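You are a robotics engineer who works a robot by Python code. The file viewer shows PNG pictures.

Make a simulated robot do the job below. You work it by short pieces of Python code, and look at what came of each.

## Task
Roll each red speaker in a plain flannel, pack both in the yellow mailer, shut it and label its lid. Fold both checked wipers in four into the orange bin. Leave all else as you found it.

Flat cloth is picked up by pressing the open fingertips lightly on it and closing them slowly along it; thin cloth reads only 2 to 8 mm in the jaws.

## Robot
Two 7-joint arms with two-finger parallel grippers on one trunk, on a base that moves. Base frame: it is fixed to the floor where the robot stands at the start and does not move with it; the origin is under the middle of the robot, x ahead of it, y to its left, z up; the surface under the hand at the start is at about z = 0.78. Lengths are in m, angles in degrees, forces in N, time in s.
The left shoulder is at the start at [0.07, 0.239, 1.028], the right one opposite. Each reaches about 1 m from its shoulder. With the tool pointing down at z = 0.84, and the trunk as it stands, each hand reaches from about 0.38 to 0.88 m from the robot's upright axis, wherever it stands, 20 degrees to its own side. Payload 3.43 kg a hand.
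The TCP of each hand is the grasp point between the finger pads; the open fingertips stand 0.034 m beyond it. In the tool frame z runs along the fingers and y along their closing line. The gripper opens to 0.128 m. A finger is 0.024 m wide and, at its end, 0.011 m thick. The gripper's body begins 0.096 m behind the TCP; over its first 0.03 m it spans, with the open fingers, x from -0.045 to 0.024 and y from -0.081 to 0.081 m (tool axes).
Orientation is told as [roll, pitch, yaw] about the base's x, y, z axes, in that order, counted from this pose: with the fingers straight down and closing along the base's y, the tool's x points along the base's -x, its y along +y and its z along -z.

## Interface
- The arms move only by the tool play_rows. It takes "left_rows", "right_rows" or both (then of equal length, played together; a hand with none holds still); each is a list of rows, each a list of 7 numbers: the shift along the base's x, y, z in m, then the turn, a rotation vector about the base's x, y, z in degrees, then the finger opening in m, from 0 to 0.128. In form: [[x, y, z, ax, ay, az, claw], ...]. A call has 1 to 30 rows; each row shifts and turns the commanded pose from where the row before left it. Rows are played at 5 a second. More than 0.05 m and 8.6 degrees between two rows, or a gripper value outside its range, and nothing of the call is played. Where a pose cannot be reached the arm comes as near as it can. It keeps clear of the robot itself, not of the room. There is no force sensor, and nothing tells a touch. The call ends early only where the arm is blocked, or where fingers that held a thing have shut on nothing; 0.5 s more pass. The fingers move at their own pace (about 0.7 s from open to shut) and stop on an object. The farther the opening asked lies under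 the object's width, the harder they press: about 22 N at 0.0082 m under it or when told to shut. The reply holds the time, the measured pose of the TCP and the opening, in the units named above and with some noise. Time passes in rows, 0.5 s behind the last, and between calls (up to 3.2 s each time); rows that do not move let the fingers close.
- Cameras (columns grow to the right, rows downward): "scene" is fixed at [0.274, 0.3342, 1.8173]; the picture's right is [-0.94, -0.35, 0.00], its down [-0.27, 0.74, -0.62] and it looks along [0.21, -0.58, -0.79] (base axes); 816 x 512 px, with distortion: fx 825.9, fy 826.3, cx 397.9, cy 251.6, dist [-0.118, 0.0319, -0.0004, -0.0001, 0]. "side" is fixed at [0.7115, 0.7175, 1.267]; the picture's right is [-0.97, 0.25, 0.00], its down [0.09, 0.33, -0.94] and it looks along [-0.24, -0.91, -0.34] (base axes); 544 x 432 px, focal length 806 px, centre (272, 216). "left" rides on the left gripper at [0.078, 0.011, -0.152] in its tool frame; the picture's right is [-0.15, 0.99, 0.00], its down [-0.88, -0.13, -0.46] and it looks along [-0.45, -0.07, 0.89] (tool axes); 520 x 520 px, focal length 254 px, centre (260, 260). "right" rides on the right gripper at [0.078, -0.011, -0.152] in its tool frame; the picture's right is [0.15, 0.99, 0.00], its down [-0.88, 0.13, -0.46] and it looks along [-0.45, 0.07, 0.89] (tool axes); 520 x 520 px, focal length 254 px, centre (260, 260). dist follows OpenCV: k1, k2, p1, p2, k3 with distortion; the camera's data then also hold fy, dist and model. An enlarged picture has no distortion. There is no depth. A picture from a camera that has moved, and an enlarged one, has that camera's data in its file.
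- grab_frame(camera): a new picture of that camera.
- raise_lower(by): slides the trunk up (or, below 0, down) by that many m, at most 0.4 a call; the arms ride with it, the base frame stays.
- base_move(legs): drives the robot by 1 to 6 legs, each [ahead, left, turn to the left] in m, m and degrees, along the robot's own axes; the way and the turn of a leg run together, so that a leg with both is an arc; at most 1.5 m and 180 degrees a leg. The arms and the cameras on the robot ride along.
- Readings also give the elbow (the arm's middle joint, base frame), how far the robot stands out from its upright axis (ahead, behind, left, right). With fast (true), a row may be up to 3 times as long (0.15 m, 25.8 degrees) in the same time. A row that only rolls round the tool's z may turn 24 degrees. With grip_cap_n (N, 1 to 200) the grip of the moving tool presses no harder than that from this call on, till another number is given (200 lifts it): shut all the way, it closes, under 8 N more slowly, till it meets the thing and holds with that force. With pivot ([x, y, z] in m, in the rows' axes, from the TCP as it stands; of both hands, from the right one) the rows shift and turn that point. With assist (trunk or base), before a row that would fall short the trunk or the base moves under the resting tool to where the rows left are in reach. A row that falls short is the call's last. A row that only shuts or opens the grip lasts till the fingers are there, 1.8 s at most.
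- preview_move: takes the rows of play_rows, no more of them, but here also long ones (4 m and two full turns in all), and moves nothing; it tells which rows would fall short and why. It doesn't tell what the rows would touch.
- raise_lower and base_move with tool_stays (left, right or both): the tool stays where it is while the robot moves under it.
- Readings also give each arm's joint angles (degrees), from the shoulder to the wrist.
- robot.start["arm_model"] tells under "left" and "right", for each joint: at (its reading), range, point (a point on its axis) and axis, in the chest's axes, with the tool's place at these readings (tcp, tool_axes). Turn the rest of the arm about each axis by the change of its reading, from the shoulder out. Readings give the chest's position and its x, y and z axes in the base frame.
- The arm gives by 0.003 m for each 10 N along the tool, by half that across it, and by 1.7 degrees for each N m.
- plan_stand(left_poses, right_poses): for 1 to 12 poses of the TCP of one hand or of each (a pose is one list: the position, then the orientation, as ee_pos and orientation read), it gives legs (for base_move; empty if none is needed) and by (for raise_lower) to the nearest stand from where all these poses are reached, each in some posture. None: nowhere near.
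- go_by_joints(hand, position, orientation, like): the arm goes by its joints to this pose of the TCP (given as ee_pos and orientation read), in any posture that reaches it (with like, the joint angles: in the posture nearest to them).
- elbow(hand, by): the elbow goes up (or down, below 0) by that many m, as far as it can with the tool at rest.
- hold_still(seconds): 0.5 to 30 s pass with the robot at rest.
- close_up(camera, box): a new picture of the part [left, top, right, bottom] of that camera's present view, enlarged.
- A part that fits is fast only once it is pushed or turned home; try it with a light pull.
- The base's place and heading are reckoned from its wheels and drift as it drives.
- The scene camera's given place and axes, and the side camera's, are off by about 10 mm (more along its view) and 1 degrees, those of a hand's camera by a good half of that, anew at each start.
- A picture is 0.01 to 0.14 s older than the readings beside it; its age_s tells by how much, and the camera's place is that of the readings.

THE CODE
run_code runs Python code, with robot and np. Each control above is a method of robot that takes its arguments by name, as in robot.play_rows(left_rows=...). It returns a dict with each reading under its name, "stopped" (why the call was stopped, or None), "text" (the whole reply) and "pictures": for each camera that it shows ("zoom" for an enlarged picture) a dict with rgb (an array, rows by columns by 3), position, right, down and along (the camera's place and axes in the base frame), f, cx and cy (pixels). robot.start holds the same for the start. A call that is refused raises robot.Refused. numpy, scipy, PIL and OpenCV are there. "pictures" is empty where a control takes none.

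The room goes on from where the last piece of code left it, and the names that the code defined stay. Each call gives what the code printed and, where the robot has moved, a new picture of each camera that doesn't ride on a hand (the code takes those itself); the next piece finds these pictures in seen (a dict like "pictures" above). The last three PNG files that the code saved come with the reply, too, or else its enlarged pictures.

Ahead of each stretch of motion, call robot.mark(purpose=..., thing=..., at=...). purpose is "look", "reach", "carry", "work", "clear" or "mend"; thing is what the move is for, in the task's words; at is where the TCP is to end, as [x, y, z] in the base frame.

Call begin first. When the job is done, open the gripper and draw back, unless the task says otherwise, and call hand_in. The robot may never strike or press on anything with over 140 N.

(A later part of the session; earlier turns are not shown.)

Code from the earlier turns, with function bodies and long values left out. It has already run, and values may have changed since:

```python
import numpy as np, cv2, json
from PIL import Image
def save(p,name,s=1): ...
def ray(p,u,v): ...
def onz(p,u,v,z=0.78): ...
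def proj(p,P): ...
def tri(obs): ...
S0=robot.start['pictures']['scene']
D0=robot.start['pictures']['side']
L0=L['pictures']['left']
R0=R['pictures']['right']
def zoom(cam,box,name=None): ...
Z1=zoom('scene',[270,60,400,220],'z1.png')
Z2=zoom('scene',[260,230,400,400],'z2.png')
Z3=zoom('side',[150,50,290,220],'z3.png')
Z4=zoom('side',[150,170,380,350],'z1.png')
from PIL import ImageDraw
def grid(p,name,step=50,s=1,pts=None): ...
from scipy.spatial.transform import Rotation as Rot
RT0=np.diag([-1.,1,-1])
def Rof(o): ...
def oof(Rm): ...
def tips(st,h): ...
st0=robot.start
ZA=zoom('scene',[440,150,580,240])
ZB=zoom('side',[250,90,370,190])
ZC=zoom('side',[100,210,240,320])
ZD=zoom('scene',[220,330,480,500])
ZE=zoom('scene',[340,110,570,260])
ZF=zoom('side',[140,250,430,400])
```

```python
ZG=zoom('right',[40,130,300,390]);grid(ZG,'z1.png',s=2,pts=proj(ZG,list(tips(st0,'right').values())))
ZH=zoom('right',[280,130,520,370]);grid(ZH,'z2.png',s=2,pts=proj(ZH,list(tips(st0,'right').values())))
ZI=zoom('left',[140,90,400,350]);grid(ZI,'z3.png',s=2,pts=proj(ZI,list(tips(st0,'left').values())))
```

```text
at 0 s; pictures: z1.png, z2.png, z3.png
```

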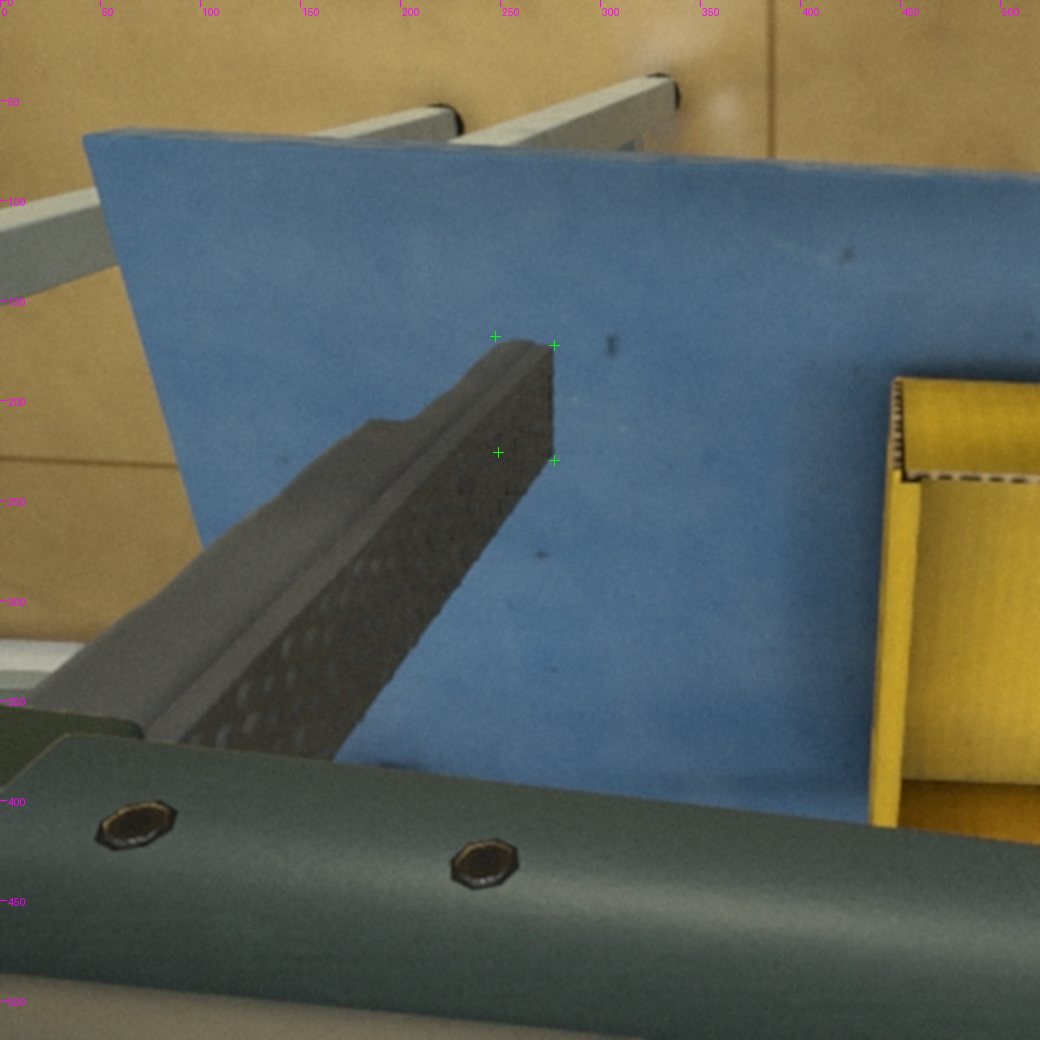

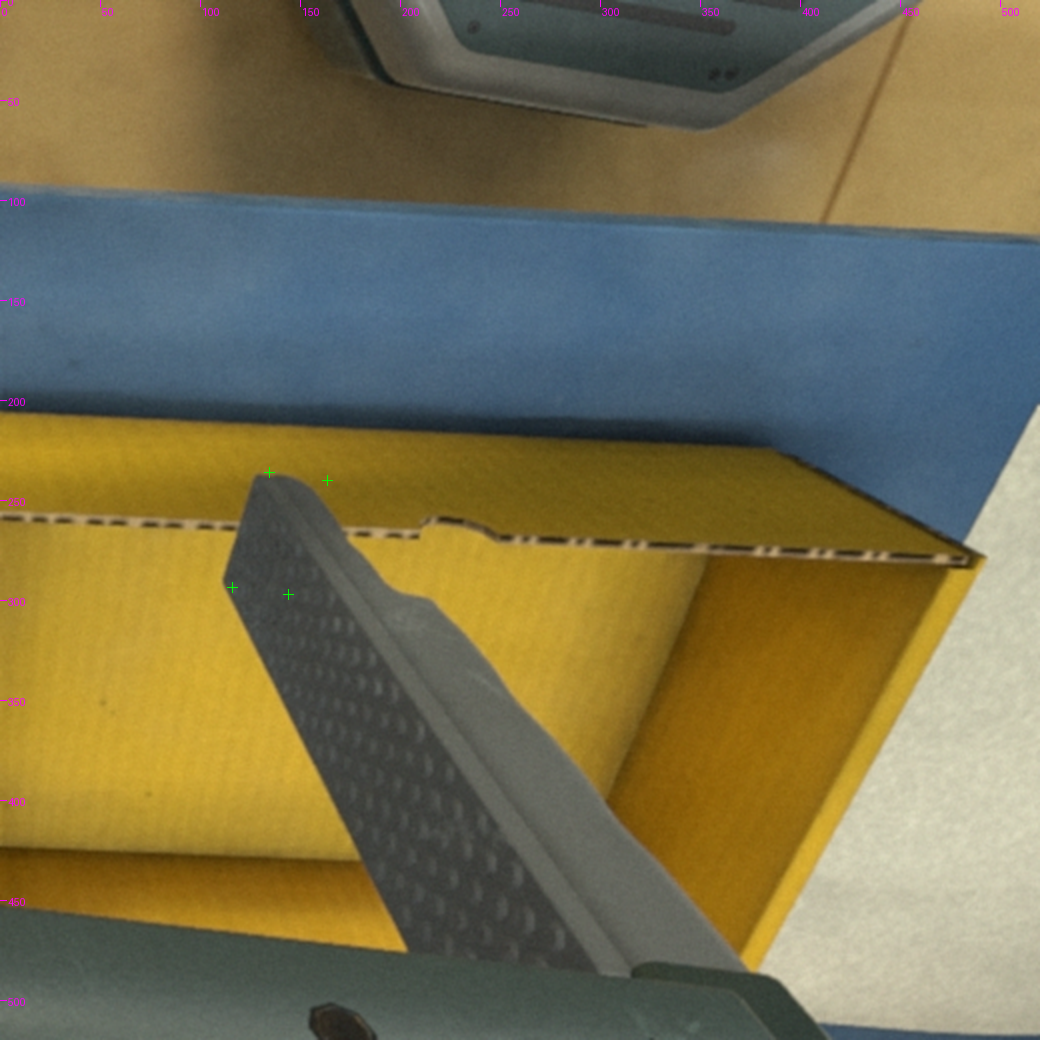

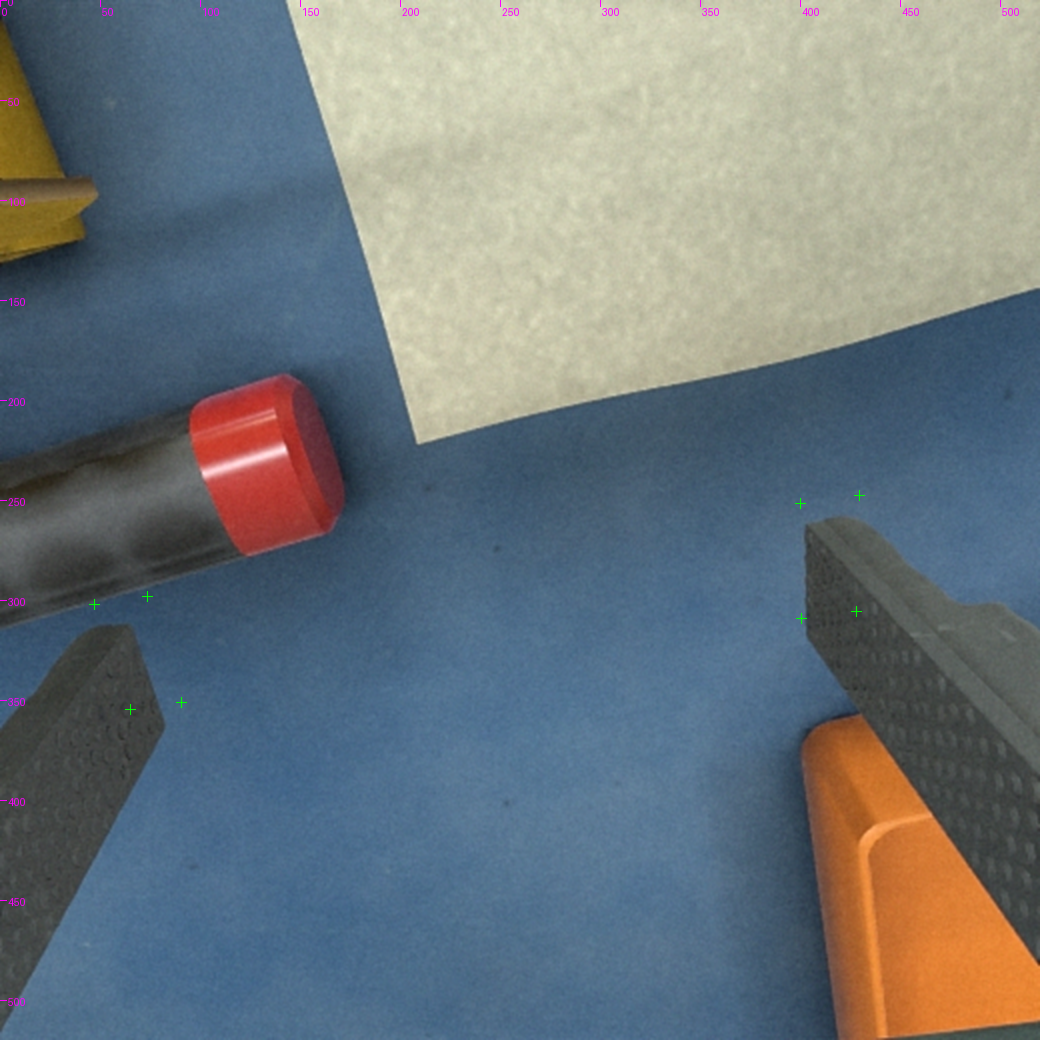

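```python
from scipy.optimize import least_squares
CAMS=['scene','side','left','right']
CAL={c:np.zeros(6) for c in CAMS}
def cal(p,c,x=None):
    x=CAL[c] if x is None else x
    Rm=np.stack([p['right'],p['down'],p['along']],1)
    U,_,Vt=np.linalg.svd(Rm);Rm=U@Vt
    q=dict(p);R2=Rm@Rot.from_rotvec(x[3:]).as_matrix()
    q['position']=np.array(p['position'])+Rm@x[:3];q['right'],q['down'],q['along']=R2.T
    return q
OBS=[] # (cam,pic,point name or xyz,u,v,sigma px)
def ob(c,p,n,u,v,s=1,sig=1.5): OBS.append((c,p,n,(u+.5)/s-.5,(v+.5)/s-.5,sig))
tr=tips(st0,'right');tl=tips(st0,'left')
ob('scene',ZA,tr[(-1,1,1)],381,359,sig=4);ob('scene',ZA,tr[(1,1,1)],482,383,sig=4)
ob('side',ZB,tr[(-1,1,1)],385,362,1.5,3);ob('side',ZB,tr[(1,1,1)],486,357,1.5,3)
ob('side',ZB,tr[(-1,-1,0)],231,228,1.5,3);ob('side',ZB,tr[(1,-1,0)],321,224,1.5,3)
ob('side',ZC,tl[(-1,1,1)],280,486,1.5,3);ob('side',ZC,tl[(1,1,1)],428,474,1.5,3);ob('side',ZC,tl[(-1,-1,0)],199,181,1.5,3)
ob('scene',ZD,tl[(-1,-1,0)],58,20,1.5,3);ob('scene',ZD,tl[(1,-1,0)],134,38,1.5,3)
ob('right',ZG,tr[(1,-1,0)],553,346,2);ob('right',ZG,tr[(-1,-1,0)],553,458,2)
ob('right',ZH,tr[(1,1,0)],256,474,2);ob('right',ZH,tr[(-1,1,0)],222,580,2)
ob('left',ZI,tl[(1,-1,0)],131,624,2);ob('left',ZI,tl[(-1,-1,0)],165,728,2);ob('left',ZI,tl[(1,1,0)],805,525,2);ob('left',ZI,tl[(-1,1,0)],806,636,2)
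for n,l in dict(TRL=[('scene',ZD,433,115,1.5),('side',ZF,262,286,2)],
 TFL=[('scene',ZD,1068,245,1.5),('side',ZF,811,210,2),('right',ZH,987,558,2)],
 BFL=[('scene',ZD,1052,378,1.5),('side',ZF,801,430,2),('right',ZH,777,450,2)],
 BRL=[('scene',ZD,451,252,1.5),('side',ZF,267,518,2),('left',ZI,85,238,2)],
 TFR=[('scene',ZE,785,537,1.5),('right',ZG,890,470,2),('side',Z4,297,50,1)],
 cFR=[('scene',ZD,110,420,1.5),('side',ZF,61,688,2),('left',ZI,417,444,2)],
 cNR=[('scene',ZD,1128,656,1.5),('side',ZF,1017,521,2)],
 t1=[('scene',ZD,527,332,1.5),('side',ZF,375,536,2),('left',ZI,112,103,2)],
 t2=[('scene',ZD,63,408,1.5),('left',ZI,428,488,2)],
 t3=[('scene',ZE,832,473,1.5),('right',ZG,613,346,2)],
 t4=[('scene',ZE,582,351,1.5),('right',ZG,541,554,2)],
 t5=[('scene',ZE,908,693,1.5),('right',ZG,847,255,2)],
 tc=[('scene',ZE,1092,144,1.5),('right',ZG,83,137,2),('side',Z4,262,41,1)]).items():
    for c,p,u,v,s in l: ob(c,p,n,u,v,s)
def bundle(verbose=True):
    global ZT,PTS
    names=sorted({o[2] for o in OBS if isinstance(o[2],str)})
    X0=[tri([(cal(o[1],o[0]),o[3],o[4]) for o in OBS if isinstance(o[2],str) and o[2]==n])[0] for n in names]
    x0=np.concatenate([CAL[c] for c in CAMS]+[[0.78]]+X0)
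    def res(x):
        r=[]
        for c,p,n,u,v,sig in OBS:
            i=CAMS.index(c);P=x[25+3*names.index(n):][:3] if isinstance(n,str) else n
            r+=list((proj(cal(p,c,x[6*i:6*i+6]),P)[0]-[u,v])/sig)
        for i,c in enumerate(CAMS):
            k=1 if i<2 else .55
            r+=list(x[6*i:6*i+3]/(k*np.array([.008,.008,.015])))+list(x[6*i+3:6*i+6]/np.radians(k*.8))
        for j,n in enumerate(names):
            if n[0]=='t': r.append((x[25+3*j+2]-x[24])/.0005)
        return np.array(r)
    s=least_squares(res,x0,loss='soft_l1',x_scale=.01)
    for i,c in enumerate(CAMS): CAL[c]=s.x[6*i:6*i+6]
    ZT=s.x[24];PTS={n:s.x[25+3*j:28+3*j] for j,n in enumerate(names)}
    if verbose:
        r=res(s.x)[:2*len(OBS)].reshape(-1,2)
        print('rms',np.sqrt((r**2).mean()),'ZT',ZT,'sd',np.sqrt(np.linalg.inv(s.jac.T@s.jac)[24,24]))
        for o,e in zip(OBS,r):
            if np.abs(e).max()>1.5: print(' bad',o[0],o[2],e)
        for c in CAMS: print(c,CAL[c][:3],np.degrees(CAL[c][3:]))
        for n in names: print(n,PTS[n])
bundle()
```

```text
rms 0.36580790786564715 ZT 0.7796926791498188 sd 0.001197929742758937
 bad right [ 0.3629 -0.4237  0.9516] [-0.3635  1.5014]
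scene [0.0024 0.0008 0.0032] [-0.5213  1.1676  0.9668]
side [0.0007 0.0036 0.001 ] [-0.0764 -0.1542 -0.5201]
left [ 0.0006 -0.0044  0.0064] [0.1908 0.1016 0.3458]
right [ 0.0023  0.0003 -0.0037] [-0.0432 -0.2751 -0.1047]
BFL [ 0.3655 -0.1798  0.7801]
BRL [ 0.5594 -0.1597  0.7809]
TFL [ 0.3654 -0.1801  0.8647]
TFR [ 0.3944 -0.4769  0.8637]
TRL [ 0.5589 -0.161   0.8641]
cFR [ 0.637  -0.0718  0.7802]
cNR [ 0.3182 -0.1001  0.7805]
t1 [ 0.5265 -0.1415  0.7797]
t2 [ 0.6525 -0.0709  0.7797]
t3 [ 0.3976 -0.5796  0.7797]
t4 [ 0.4906 -0.6057  0.7796]
t5 [ 0.352  -0.4985  0.7797]
tc [ 0.3499 -0.7578  0.7798]
at 0 s; pictures: none, as the robot has not moved
```

```python
ZJ=zoom('scene',[290,85,410,160]);grid(ZJ,'z1.png',s=1.5)
ZK=zoom('side',[0,165,140,275]);grid(ZK,'z2.png',s=2)
ZL=zoom('side',[80,270,210,380]);grid(ZL,'z3.png',s=2)
```

```text
at 0 s; pictures: z1.png, z2.png, z3.png
```

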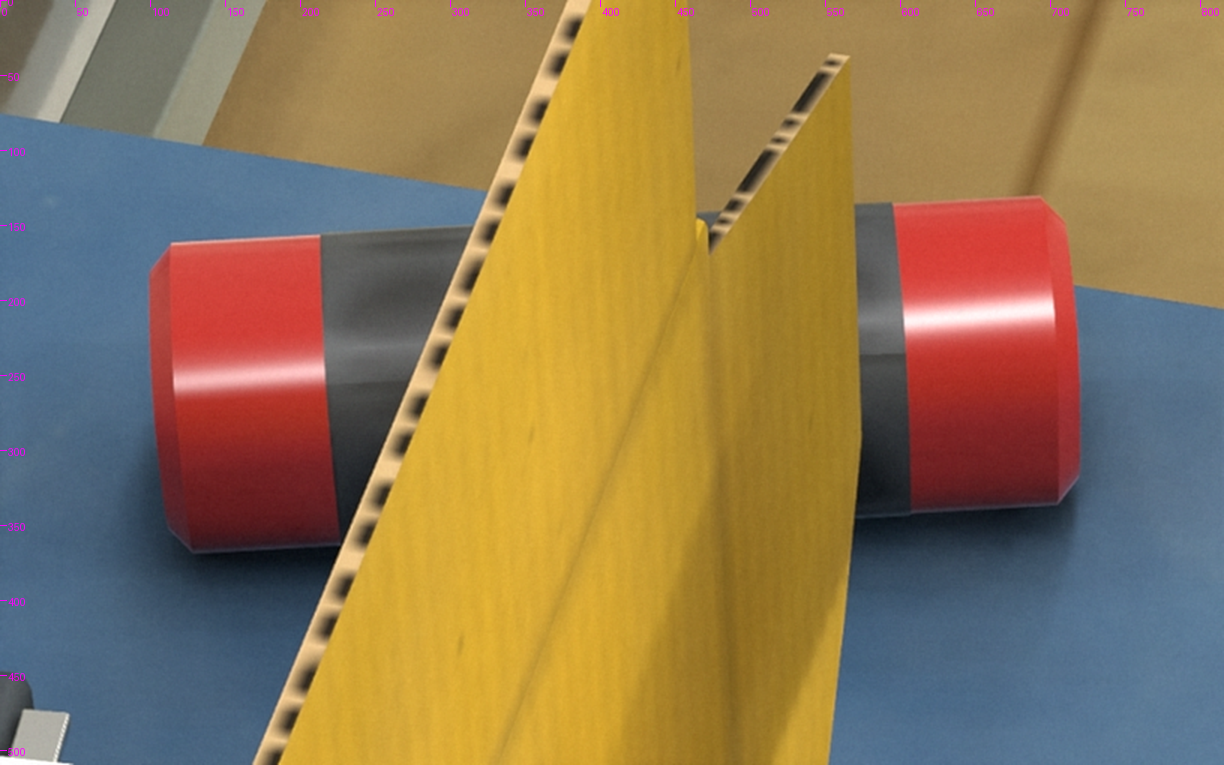

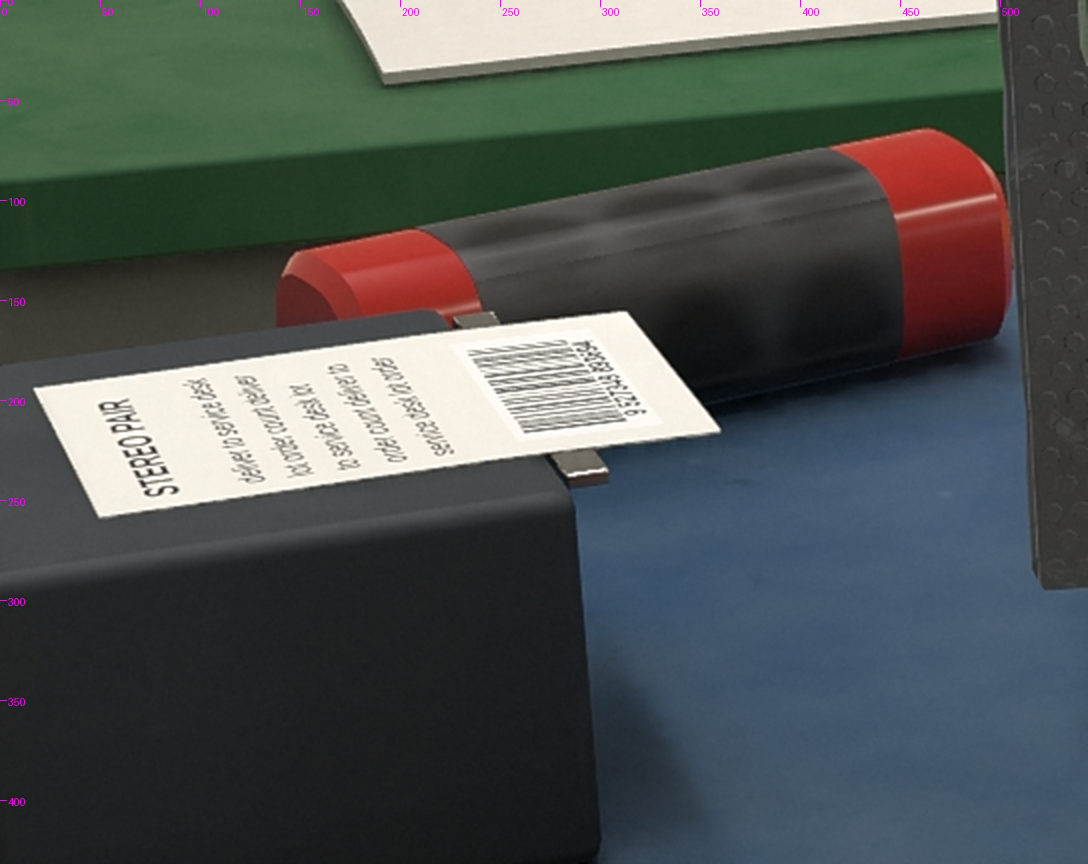

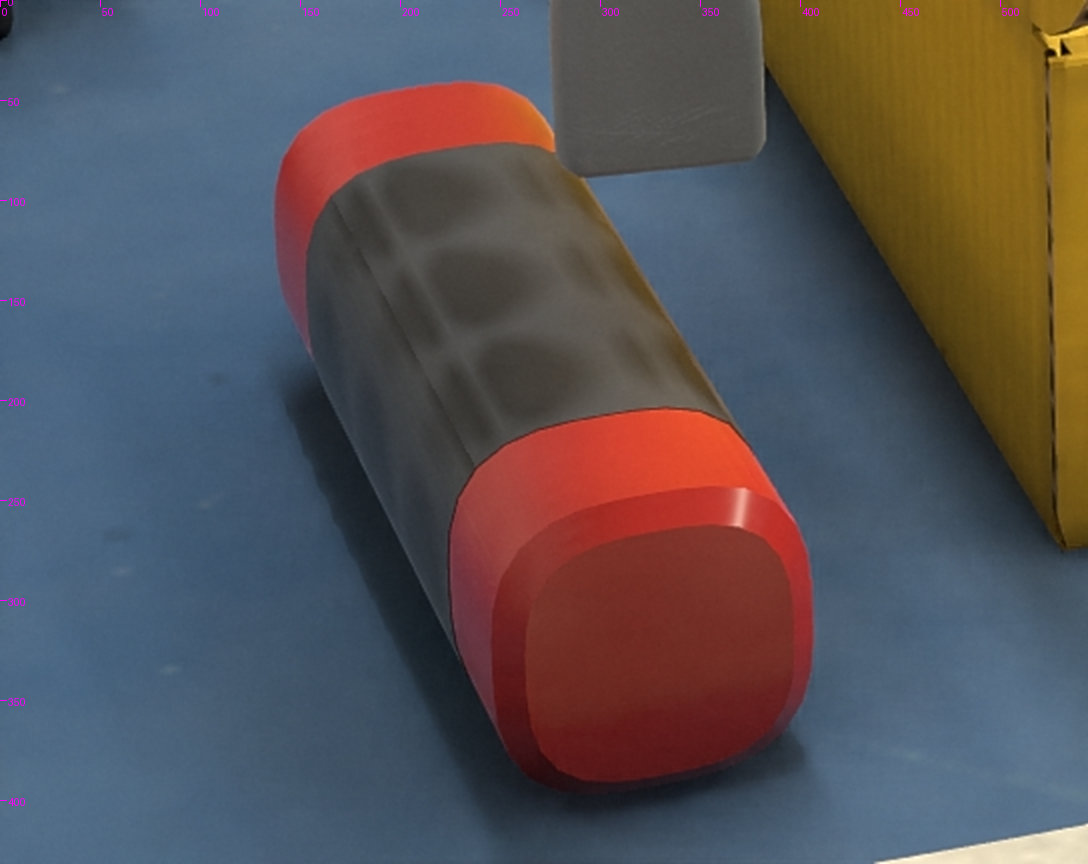

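```python
from scipy.spatial import ConvexHull
def spk(x,y,yaw,a,Ls,n,ch=.004,z0=.78):
    t=np.linspace(0,2*np.pi,48,endpoint=False)
    c=np.sign(np.cos(t))*abs(np.cos(t))**(2/n);s=np.sign(np.sin(t))*abs(np.sin(t))**(2/n)
    ax=np.array([np.cos(yaw),np.sin(yaw),0]);b=np.array([-ax[1],ax[0],0]);P=[]
    for l,r in((-Ls/2,a-ch),(-Ls/2+ch,a),(Ls/2-ch,a),(Ls/2,a-ch)):
        P.append(np.array([x,y,z0+a])+l*ax+r*np.outer(c,b)+r*np.outer(s,[0,0,1]))
    return np.concatenate(P)
def sd(p,P,pts):
    h=ConvexHull(proj(p,P)).equations
    return (np.array(pts)@h[:,:2].T+h[:,2]).max(1)
def sc(l,s): return (np.array(l,float)+.5)/s-.5
silA=[(cal(ZL,'side'),sc([(275,215),(300,130),(380,91),(470,81),(520,97),(650,280),(750,445),(812,600),(805,700),(700,778),(590,793),(520,770),(400,545),(310,350)],2)),
 (cal(ZD,'scene'),sc([(91,275),(120,190),(170,45),(130,335),(200,349),(243,335),(290,195)],1.5)),
 (cal(Z2,'scene'),sc([(212,206),(240,200),(197,248)],1)),
 (cal(ZI,'left'),sc([(285,374),(345,495),(328,533),(250,556),(100,437),(100,598),(320,420)],2)),
 (cal(L0,'left'),sc([(183,465),(222,510),(190,445),(300,404),(300,486)],2))]
silB=[(cal(ZJ,'scene'),sc([(171,243),(150,275),(155,420),(168,528),(193,552),(330,545),(400,231),(900,203),(1040,196),(1066,222),(1081,400),(1080,470),(1058,504),(900,514)],1.5)),
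 (cal(ZK,'side'),sc([(277,300),(297,252),(420,228),(830,148),(930,128),(975,155),(1000,335),(900,360),(760,394)],2))]
def r(x): return np.concatenate([sd(p,spk(*x[0:3],*x[6:10]),q) for p,q in silA]+[sd(p,spk(*x[3:6],*x[6:10]),q) for p,q in silB])
s=least_squares(r,[.65,-.2,1.7,.7,-.68,.4,.025,.17,3,.004],x_scale=[.01,.01,.1]*2+[.01,.01,1,.01],loss='soft_l1')
print(s.x,np.degrees(s.x[[2,5]]));print(r(s.x).round(1))
SPK=s.x
# lid, label
print('label',[tri([(cal(Z3_,'scene'),*a),(cal(ZK,'side'),b[0]/2,b[1]/2)]) for Z3_ in [zoom('scene',[190,120,330,250])] for a,b in [((333,140),(34,388)),((288,274),(100,518)),((603,165),(627,311))]])
```

```text
[ 0.6393 -0.1789  1.7075  0.6903 -0.6569  0.4115  0.0242  0.1595  2.8484  0.004 ] [97.8342 23.5757]
[ 0.5  1.9  1.1  0.4 -1.5  1.2  0.2 -1.9  0.   0.5 -0.3  1.3  3.  -0.1 -1.3 -1.1 -0.2  1.3  0.7  0.2  1.2 -1.  -0.4 -2.2 -0.4  0.5 -0.6 -0.6 -3.
 -1.4 -1.   0.4 -0.7 -1.   0.5 -1.7 -0.5 -0.7 -0.2  0.1 -0.2  0.2 -1.2 -0.3 -0.5  0.2  0.   0.   0.3  0.6  6.4  6.2  3.3  2.8  2.9 -2.8 -5.  -3.9
 -2.4]
label [(array([ 0.8109, -0.4759,  0.8557]), [0.0013, 0.0013]), (array([ 0.7959, -0.4028,  0.8549]), [0.0011, 0.0011]), (array([ 0.6995, -0.4997,  0.8548]), [0.0009, 0.0009])]
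at 0 s; pictures: 025_zoom.png
```

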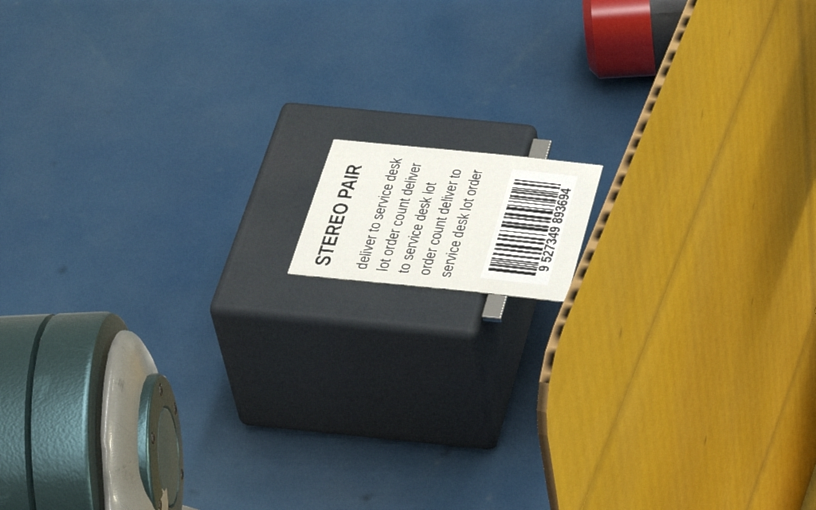

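```python
ZM=zoom('scene',[190,120,330,250])
for i,(a,b) in enumerate([((333,140),(34,388)),((288,274),(100,518)),((603,165),(627,311))]):
    ob('scene',ZM,'lab%d'%i,*a);ob('side',ZK,'lab%d'%i,*b,2)
ob('scene',Z2,'lidTL',313,93,sig=3);ob('side',Z3,'lidTL',232,181,sig=3)
ob('scene',Z2,'wingL1',262,305,sig=2);ob('side',Z3,'wingL1',282,296,sig=2)
ob('scene',Z2,'wingL2',281,402,sig=2);ob('side',ZC,'wingL2',727,130,1.5,sig=2)
bundle()
TH=np.radians(5.65);U=np.array([np.cos(TH),np.sin(TH),0]);V=np.array([-U[1],U[0],0]);W=np.array([0,0,1.])
def uv(P): P=np.array(P);return np.array([P@U,P@V,P[2]])
def xy(u,v,z): return u*U+v*V+z*W
for n in PTS: print(n,uv(PTS[n]))
def onplane(p,u,v,n,d):
    o,r_=ray(p,u,v);return o+r_*(d-o@n)/(r_@n)
ul=uv(PTS['lidTL'])[0]
for n,(p,a) in dict(lidTR=(Z1,(485,152)),tuckR=(Z1,(467,38)),tuckL=(Z1,(280,495)),tuckL2=(Z1,(290,455))).items(): print(n,uv(onplane(cal(p,'scene'),*a,U,ul)))
print('wingR',uv(onz(cal(Z1,'scene'),529,98,PTS['wingL1'][2])))
print('tuck top side',uv(onplane(cal(Z3,'side'),228,39,U,ul)))
for n,(u,v) in dict(c1=(490,401),c2=(864,306),top1=(378,0),top2=(876,0),g1=(948,282),g2=(977,0),g3=(1040,260),binfoot=(683,550)).items(): print(n,uv(onz(cal(L0,'left'),u/2,v/2,0.781)))
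print(uv([*SPK[:2],0]),uv([*SPK[3:5],0]))
```

```text
rms 0.38186092002364236 ZT 0.7801778692350694 sd 0.0011352921679339803
scene [0.0062 0.0029 0.0028] [-0.4192  0.9867  1.008 ]
side [-0.0014  0.0032  0.003 ] [-0.0938 -0.0414 -0.7194]
left [ 0.0005 -0.0042  0.0063] [0.2467 0.1269 0.3661]
right [ 0.002  -0.0001 -0.0038] [-0.155  -0.1975 -0.1315]
BFL [ 0.3654 -0.1796  0.7808]
BRL [ 0.5592 -0.1594  0.7814]
TFL [ 0.3652 -0.1799  0.8651]
TFR [ 0.3944 -0.4768  0.8639]
TRL [ 0.5587 -0.161   0.8641]
cFR [ 0.6367 -0.0716  0.7806]
cNR [ 0.3181 -0.0997  0.7817]
lab0 [ 0.8111 -0.4767  0.8548]
lab1 [ 0.796  -0.4033  0.8541]
lab2 [ 0.6996 -0.5003  0.8542]
lidTL [ 0.5604 -0.1751  1.0533]
t1 [ 0.5263 -0.1412  0.7802]
t2 [ 0.6523 -0.0707  0.7802]
t3 [ 0.398  -0.5794  0.7802]
t4 [ 0.4911 -0.6055  0.7801]
t5 [ 0.3523 -0.4982  0.7802]
tc [ 0.3503 -0.7571  0.7803]
wingL1 [ 0.5523 -0.0982  1.0208]
wingL2 [ 0.5525 -0.0985  0.9464]
BFL [ 0.3459 -0.2147  0.7808]
BRL [ 0.5408 -0.2137  0.7814]
TFL [ 0.3457 -0.215   0.8651]
TFR [ 0.3456 -0.5133  0.8639]
TRL [ 0.5402 -0.2152  0.8641]
cFR [ 0.6266 -0.1339  0.7806]
cNR [ 0.3068 -0.1305  0.7817]
lab0 [ 0.7602 -0.5542  0.8548]
lab1 [ 0.7524 -0.4797  0.8541]
lab2 [ 0.6469 -0.5668  0.8542]
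lidTL [ 0.5404 -0.2295  1.0533]
t1 [ 0.5098 -0.1924  0.7802]
t2 [ 0.6422 -0.1346  0.7802]
t3 [ 0.339  -0.6157  0.7802]
t4 [ 0.4291 -0.6509  0.7801]
t5 [ 0.3016 -0.5305  0.7802]
tc [ 0.2741 -0.7879  0.7803]
wingL1 [ 0.54   -0.1521  1.0208]
wingL2 [ 0.5401 -0.1524  0.9464]
lidTR [ 0.5404 -0.5029  1.0495]
tuckR [ 0.5404 -0.485   1.1263]
tuckL [ 0.5404 -0.2371  1.1269]
tuckL2 [ 0.5404 -0.2505  1.133 ]
wingR [ 0.5392 -0.5726  1.0208]
tuck top side [ 0.5404 -0.2293  1.1164]
c1 [ 0.6261 -0.1328  0.781 ]
c2 [0.6271 0.1049 0.781 ]
top1 [ 0.4241 -0.1322  0.781 ]
top2 [0.4839 0.104  0.781 ]
g1 [0.6257 0.1534 0.781 ]
g2 [0.4961 0.1521 0.781 ]
g3 [0.6267 0.205  0.781 ]
binfoot [ 0.7725 -0.0212  0.781 ]
[ 0.6186 -0.241   0.    ] [ 0.6223 -0.7217  0.    ]
at 0 s; pictures: 026_zoom.png
```

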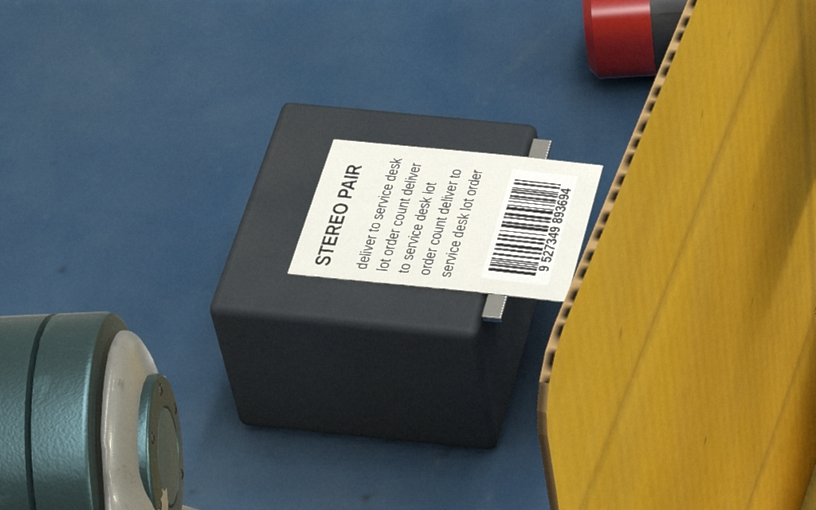

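```python
from scipy.interpolate import PchipInterpolator
from scipy.spatial.transform import RotationSpline, Slerp
AM=robot.start['arm_model']
STATE=dict(robot.start)
def fk(h,q):
    m=AM[h];Rm=np.eye(3);t=np.zeros(3);P=[];A=[]
    for i in range(7):
        a=np.array(m['axis'][i]);a=a/np.linalg.norm(a);p=np.array(m['point'][i])
        P.append(Rm@p+t);A.append(Rm@a)
        r_=Rot.from_rotvec(a*np.radians(q[i]-m['at'][i])).as_matrix()
        t=t+Rm@(p-r_@p);Rm=Rm@r_
    return Rm@np.array(m['tcp'])+t,Rm@np.array(m['tool_axes']).T,np.array(P),np.array(A)
def chest(st=None):
    st=st or STATE;return np.array(st['chest position']),np.array(st['chest axes']).T
def ik(h,p,Rm,q0,ch=None,w=.002):
    c,C=ch or chest();pl=C.T@(np.array(p)-c);Rl=C.T@Rm;rg=np.array(AM[h]['range']);q0=np.clip(q0,rg[:,0]+.1,rg[:,1]-.1)
    def r(q):
        a,b,_,_=fk(h,q);return np.concatenate([(a-pl)*100,Rot.from_matrix(b@Rl.T).as_rotvec()*20,(q-q0)*w])
    s=least_squares(r,q0,bounds=(rg[:,0],rg[:,1]));a,b,P,_=fk(h,s.x)
    return s.x,np.linalg.norm(r(s.x)[:6]),(C@P.T).T+c
RTAB=Rot.from_rotvec([0,0,TH]).as_matrix()
def ori(yaw,tu=0,tv=0):
    "tool down, yaw in table frame; then fingers lean toward +u by tu and toward +v by tv (deg); returns matrix in table frame"
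    return (Rot.from_euler('x',tv,degrees=True)*Rot.from_euler('y',-tu,degrees=True)*Rot.from_euler('z',yaw,degrees=True)).as_matrix()@RT0
# odometry frame <- table frame :  p_odo = OD_R @ p_tab + OD_t
OD_R=RTAB.copy();OD_t=np.zeros(3)
def t2o(p): return OD_R@np.array(p,float)+OD_t
def o2t(p): return OD_R.T@(np.array(p,float)-OD_t)
CMD={h:[np.array(STATE[h+'_ee_pos']),Rof(STATE[h+'_orientation']),0.128] for h in('left','right')}
def cur(h): return o2t(CMD[h][0]),OD_R.T@CMD[h][1],CMD[h][2]
def meas(h): return o2t(STATE[h+'_ee_pos']),OD_R.T@Rof(STATE[h+'_orientation']),STATE[h+'_grip_width']
def path(h,wps,vmax=.04,amax=7.5,n=None,start=None,ease=True):
    "smooth path through waypoints (p,R,g) in the table frame; returns poses, one a row"
    w=[start or cur(h)]
    for p,Rm,g in wps: w.append((np.array(p,float) if p is not None else w[-1][0],Rm if Rm is not None else w[-1][1],g if g is not None else w[-1][2]))
    rv=[Rot.from_matrix(b[1]@a[1].T).as_rotvec() for a,b in zip(w,w[1:])]
    d=[max(np.linalg.norm(b[0]-a[0])/vmax,np.degrees(np.linalg.norm(r_))/amax,abs(b[2]-a[2])/.03,.3) for a,b,r_ in zip(w,w[1:],rv)]
    s=np.r_[0,np.cumsum(d)]
    P=PchipInterpolator(s,np.array([x[0] for x in w]));G=PchipInterpolator(s,[x[2] for x in w]);SL=Slerp(s,Rot.from_matrix([x[1] for x in w]))
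    N=n or int(np.ceil(s[-1]+(1.5 if ease else 0)))
    while True:
        sp=np.ones(N)
        if ease and N>2: sp[0]=.55;sp[-1]=.4
        if ease and N>4: sp[-2]=.75
        ss=np.minimum(np.cumsum(sp)/sp.sum()*s[-1],s[-1])
        out=[(P(x),SL(x).as_matrix(),float(G(x))) for x in ss]
        o=[w[0]]+out
        if all(np.linalg.norm(b[0]-a[0])<.049 and Rot.from_matrix(b[1]@a[1].T).magnitude()<np.radians(8.5) for a,b in zip(o,o[1:])): return out
        N+=1
def rows_of(h,poses):
    p,Rm,g=CMD[h];rows=[]
    for a,b,c in poses:
        a=t2o(a);b=OD_R@b
        rows.append([*map(float,a-p),*map(float,np.degrees(Rot.from_matrix(b@Rm.T).as_rotvec())),float(np.clip(c,0,.128))]);p,Rm=a,b
    return rows
def pad(l,r):
    if l and r:
        n=max(len(l),len(r));l=l+[l[-1]]*(n-len(l));r=r+[r[-1]]*(n-len(r))
    return l,r
def preview(l=None,r=None):
    l,r=pad(l,r);kw={}
    if l: kw['left_rows']=rows_of('left',l)[:30]
    if r: kw['right_rows']=rows_of('right',r)[:30]
    x=robot.preview_move(**kw);print(x['text']);return x
def desc(Rm):
    return oof(Rm).round(1)
def show():
    for h in('left','right'):
        p,Rm,g=meas(h);c=cur(h)
        print(h,p,'rpy',desc(Rm),'g',g,'err mm',((p-c[0])*1000).round(1),'deg',round(np.degrees(Rot.from_matrix(Rm@c[1].T).magnitude()),1),'q',STATE[h+'_joint angles'],'elb',o2t(STATE[h+'_elbow']).round(3))
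    print('t',STATE['t'],'chest',o2t(STATE['chest position']),'stopped',STATE['stopped'])
def play(l=None,r=None,quiet=False,**kw):
    l,r=pad(l,r);n=len(l or r)
    for i in range(0,n,30):
        k=dict(kw)
        if l: k['left_rows']=rows_of('left',l[i:i+30])
        if r: k['right_rows']=rows_of('right',r[i:i+30])
        x=robot.play_rows(**k);STATE.update(x)
        for h,ps in(('left',l),('right',r)):
            if ps:
                a,b,c=ps[i:i+30][-1];CMD[h]=[t2o(a),OD_R@b,c]
        if x['stopped']:
            print('STOPPED',x['text']);break
    if not quiet: show()
    return not x['stopped']
def resync(h):
    CMD[h]=[np.array(STATE[h+'_ee_pos']),Rof(STATE[h+'_orientation']),CMD[h][2]]
def mark(purpose,thing,at): robot.mark(purpose=purpose,thing=thing,at=[round(float(v),3) for v in t2o(at)])
# body width
pR=cal(R0,'right');Rr=Rof(st0['right_orientation']);tp=np.array(st0['right_ee_pos'])
for u,v in((105,628),(945,757),(25,660),(990,825),(0,745),(1040,900)):
    print((u,v),Rr.T@(onplane(pR,u/2,v/2,Rr[:,0],tp@Rr[:,0]+.024)-tp))
A=uv([*SPK[:2],.8044]);B=uv([*SPK[3:5],.8044])
RA=Rot.from_euler('z',2.2,degrees=True).as_matrix()@ori(-90,-10);RB=ori(18-180)
gA=A-RA[:,2]*.024;gB=B-RB[:,2]*.022
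pl=path('left',[(gA+[.025,.03,.09],RA,.076),(gA+[.008,0,.045],RA,.074),(gA,RA,.074)])
pr=path('right',[([.46,-.68,.97],ori(-85),.11),(gB+[0,0,.08],RB,.085),(gB,RB,.085)])
print(len(pl),len(pr));x=preview(pl,pr);print(x.keys())
print(ik('left',t2o(gA),OD_R@RA,np.array(STATE['left_joint angles'])))
print(ik('right',t2o(gB),OD_R@RB,np.array(STATE['right_joint angles'])+[0,0,0,0,0,0,140]))
```

```text
(105, 628) [ 0.024  -0.0627 -0.0975]
(945, 757) [ 0.024   0.0628 -0.1044]
(25, 660) [ 0.024  -0.0676 -0.1049]
(990, 825) [ 0.024   0.0608 -0.1149]
(0, 745) [ 0.024  -0.0601 -0.1173]
(1040, 900) [ 0.024   0.0592 -0.1237]
16 25
right hand would fall short: row 25 (row 25: joint 1 at its end (1 is at the shoulder); short by 0.004 m and 0.0 degrees; another posture of the arm reaches the last pose; with assist the robot looks for a place from which the rows are in reach)
dict_keys(['stopped', 'text', 'right hand would fall short', 'pictures'])
(array([ 93.3318, -15.8869, -90.7364,  40.8636, 102.4104, -95.5878, -24.8378]), np.float64(0.0033288845145838407), array([[ 0.07  ,  0.1632,  1.0276],
       [ 0.07  ,  0.2394,  1.0277],
       [ 0.1934,  0.2043,  1.0349],
       [ 0.4724,  0.0908,  1.0507],
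       [ 0.5587,  0.0186,  1.0551],
       [ 0.6841, -0.1728,  1.0605],
       [ 0.6746, -0.174 ,  1.0063]]))
(array([-66.    , 144.0057,   0.9023,  38.8792, -15.5039,  70.9911, -51.9073]), np.float64(0.3062414336292292), array([[ 0.07  , -0.1633,  1.0276],
       [ 0.0701, -0.2395,  1.0277],
       [ 0.165 , -0.315 ,  1.0699],
       [ 0.4003, -0.4908,  1.1389],
       [ 0.4949, -0.5515,  1.1348],
       [ 0.6862, -0.6544,  1.0628],
       [ 0.6867, -0.6548,  1.0078]]))
at 0 s; pictures: scene, side
```

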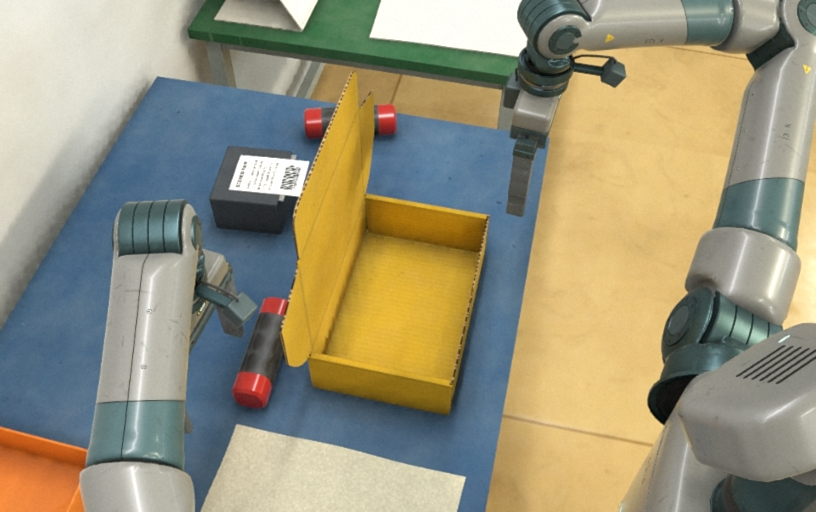

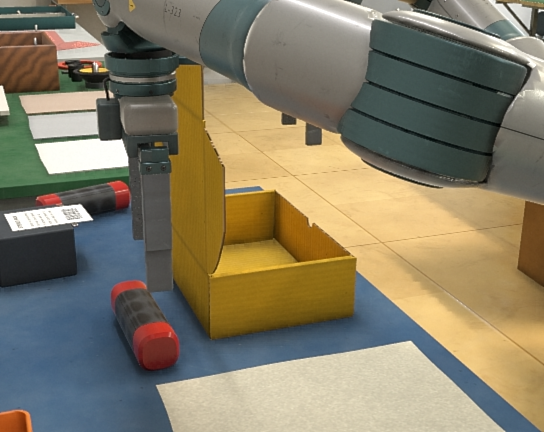

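```python
def boxsd(P,b):
    c,hs,Rm=b;q=np.abs((P-c)@Rm)-hs;return np.linalg.norm(np.maximum(q,0),axis=1)+np.minimum(q.max(1),0)
def aabb(lo,hi): lo=np.array(lo);hi=np.array(hi);return ((lo+hi)/2,(hi-lo)/2,np.eye(3))
OBST=dict(table=aabb([.274,-.79,.74],[1.07,1.5,.78]),lid=aabb([.538,-.504,.78],[.543,-.226,1.134]),wings=aabb([.538,-.578,.865],[.543,-.151,1.045]),
  front=aabb([.345,-.513,.78],[.349,-.215,.864]),wl=aabb([.345,-.224,.78],[.541,-.215,.864]),wr=aabb([.345,-.513,.78],[.541,-.504,.864]),disp=aabb([.64,-.585,.78],[.80,-.46,.856]))
def boxpts(lo,hi,step=.008):
    g=[np.linspace(a,b,max(2,int(np.ceil((b-a)/step))+1)) for a,b in zip(lo,hi)]
    P=np.stack(np.meshgrid(*g,indexing='ij'),-1).reshape(-1,3)
    return P[np.any((P==np.array(lo))|(P==np.array(hi)),axis=1)]
def handpts(h,g):
    w=g/2;s=1 if h=='left' else -1;d={}
    f=np.concatenate([boxpts([-.012,0,0],[.012,.011,.034],.006),boxpts([-.0135,0,-.085],[.0135,.017,0])])
    d['fing']=np.concatenate([f+[0,w,0],(f+[0,w,0])*[1,-1,1]])
    c=boxpts([-.016,0,-.11],[.016,.019,-.08])
    d['body']=np.concatenate([boxpts([-.026,-.064,-.165],[.026,.064,-.096]),boxpts([-.045,-.03,-.16],[-.024,.03,-.10]),c+[0,w,0],(c+[0,w,0])*[1,-1,1]])
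    d['cam']=boxpts([.04,s*.011-.02,-.195],[.105,s*.011+.02,-.145])
    return d
def armsph(Pj,p,Rm):
    S=[]
    for a,b,r_ in((Pj[1],Pj[3],.068),(Pj[3],Pj[4],.068),(Pj[4],Pj[5],.052),(Pj[5],p-Rm[:,2]*.19,.043)):
        for t in np.linspace(0,1,8): S.append([*(a+(b-a)*t),r_])
    return np.array(S)
def geom(h,p,Rm,g,Pj=None):
    d={k:np.c_[v@Rm.T+p,np.zeros(len(v))] for k,v in handpts(h,g).items()}
    if Pj is not None: d['arm']=armsph(np.array([o2t(x) for x in Pj]),p,Rm)
    else: d['arm']=np.array([[*(p-Rm[:,2]*t),.045] for t in(.19,.215,.25)])
    return d
def clear(h,poses,q0=None,obst=None,arm=True,lim=.03,ch=None):
    q=np.array(q0 if q0 is not None else STATE[h+'_joint angles'],float);best={};worst=0;GG=[]
    for i,(p,Rm,g) in enumerate(poses):
        Pj=None
        if arm: q,e,Pj=ik(h,t2o(p),OD_R@Rm,q,ch);worst=max(worst,e)
        G=geom(h,p,Rm,g,Pj);GG.append(G)
        for k,S in G.items():
            for n,b in (obst or OBST).items():
                d=(boxsd(S[:,:3],b)-S[:,3]).min()
                if d<best.get((k,n),(9,))[0]: best[(k,n)]=(round(float(d),4),i)
    print(h,'n',len(poses),{k:v for k,v in best.items() if v[0]<lim},'ikerr',round(worst,2),'q',q.round(0))
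    return GG,q
from scipy.spatial import cKDTree
def between(GL,GR):
    best=(9,)
    for i in range(max(len(GL),len(GR))):
        a=GL[min(i,len(GL)-1)];b=GR[min(i,len(GR)-1)]
        for ka,A_ in a.items():
            for kb,B_ in b.items():
                if ka=='arm' or kb=='arm': d=(np.linalg.norm(A_[:,None,:3]-B_[None,:,:3],axis=2)-A_[:,None,3]-B_[None,:,3]).min()
                else: d=cKDTree(A_[:,:3]).query(B_[:,:3])[0].min()
                if d<best[0]: best=(round(float(d),4),i,ka,kb)
    print('hand to hand',best)
RA=Rot.from_euler('z',2.2,degrees=True).as_matrix()@ori(-90,-7);gA=A-RA[:,2]*.022
pl=path('left',[(gA+[.022,.03,.10],RA,.08),(gA+[.006,0,.045],RA,.078),(gA,RA,.078)])
clear('left',pl)
q0=np.array(STATE['right_joint angles']);pre=gB+[-.01,0,.13]
for like in([100,40,-80,55,-75,97,0],[80,40,-60,55,-75,97,0],[70,40,-50,55,-75,97,0],[110,40,-90,55,-75,97,0]):
    q,e,Pj=ik('right',t2o(pre),OD_R@RB,np.array(like,float));print(q.round(0),round(e,3),o2t(Pj[3]))
    c,C=chest();tr_=[];m=9
    for t in np.linspace(0,1,21):
        a,b,Pj,_=fk('right',q0+(q-q0)*t);p=o2t(C@a+c);tr_.append(p)
        G=geom('right',p,OD_R.T@C@b,.128,(C@Pj.T).T+c)
        m=min(m,min((boxsd(S[:,:3],b_)-S[:,3]).min() for S in G.values() for b_ in OBST.values()))
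    print(np.array(tr_)[::4].round(3).tolist(),m)
```

```text
left n 16 {('fing', 'table'): (0.0064, 15), ('fing', 'lid'): (0.0222, 15), ('fing', 'wings'): (0.0257, 14), ('fing', 'wl'): (0.0249, 15), ('body', 'lid'): (0.0259, 15), ('body', 'wings'): (0.0255, 15), ('arm', 'wings'): (0.0114, 15)} ikerr 0.0 q [ 93. -14. -90.  46.  99. -94. -21.]
[106.  46. -94.  28. -92. 104. -42.] 0.003 [ 0.3258 -0.5595  1.1145]
[[0.298, -0.517, 0.988], [0.357, -0.605, 0.952], [0.426, -0.659, 0.888], [0.506, -0.677, 0.842], [0.576, -0.691, 0.855], [0.612, -0.722, 0.956]] 0.016400902393657213
[ 103.   46.  -81.   28. -102.  106.  -42.] 0.003 [ 0.3291 -0.5594  1.1035]
[[0.298, -0.517, 0.988], [0.36, -0.613, 0.962], [0.428, -0.677, 0.907], [0.507, -0.701, 0.863], [0.576, -0.708, 0.872], [0.612, -0.722, 0.956]] 0.04114969741544805
[ 101.   46.  -74.   28. -107.  108.  -43.] 0.003 [ 0.3311 -0.5588  1.0984]
[[0.298, -0.517, 0.988], [0.362, -0.617, 0.968], [0.429, -0.685, 0.916], [0.507, -0.711, 0.874], [0.576, -0.716, 0.879], [0.612, -0.722, 0.956]] 0.04954483029030532
[ 108.   46. -100.   28.  -86.  102.  -42.] 0.003 [ 0.3247 -0.5588  1.1203]
[[0.298, -0.517, 0.988], [0.355, -0.601, 0.946], [0.425, -0.649, 0.878], [0.505, -0.665, 0.831], [0.576, -0.682, 0.846], [0.612, -0.722, 0.956]] 0.003585718016924644
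at 0 s; pictures: none, as the robot has not moved
```

```python
mark('reach','red speakers',cur('left')[0]+[0,0,.11])
x=robot.raise_lower(by=0.11);STATE.update(x);resync('left');resync('right');show()
def snap(c,name=None,s=2):
    p=robot.grab_frame(camera=c)['pictures'][c]
    if name: grid(p,name,s=s)
    return p
L1=snap('left','left.png');R1=snap('right','right.png')
pl=path('left',[(gA+[.022,.03,.10],RA,.08),(gA+[.006,0,.045],RA,.078),(gA,RA,.078)])
clear('left',pl)
pr=path('right',[([.46,-.68,1.0],ori(-85),.11),(gB+[0,0,.08],RB,.085),(gB,RB,.085)])
clear('right',pr);preview(pl,pr)
```

```text
left [ 0.6298 -0.1167  1.0807] rpy [ 0.1  0.1 -5.6] g 0.128 err mm [0. 0. 0.] deg 0.0 q [107.9, 5.1, -90.2, 71.8, 106.5, -96.7, 67.8] elb [0.501 0.197 1.27 ]
right [ 0.3015 -0.5199  1.0954] rpy [ 0.1  0.1 -5.7] g 0.128 err mm [0. 0. 0.] deg 0.0 q [19.9, 108.9, 0.9, 125.1, -63.0, 96.5, -146.6] elb [-0.011 -0.647  1.281]
t 2.0 chest [ 0.0036 -0.0028  1.1383] stopped None
left n 16 {('fing', 'table'): (0.0064, 15), ('fing', 'lid'): (0.0222, 15), ('fing', 'wings'): (0.0257, 14), ('fing', 'wl'): (0.0249, 15), ('body', 'lid'): (0.0259, 15), ('body', 'wings'): (0.0255, 15), ('arm', 'wings'): (0.0154, 15)} ikerr 0.0 q [ 84. -15. -94.  45.  95. -87. -23.]
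right n 25 {('fing', 'table'): (0.0124, 24)} ikerr 3.12 q [-66. 142.   0.  57. -18.  48. -48.]
right hand would fall short: row 21, 22, 23, 24, 25 (row 21: joint 1 at its end (1 is at the shoulder); short by 0.003 m and 1.0 degrees; another posture of the arm reaches the last pose; with assist the robot looks for a place from which the rows are in reach)
at 2 s; pictures: scene, side, left.png, right.png
```

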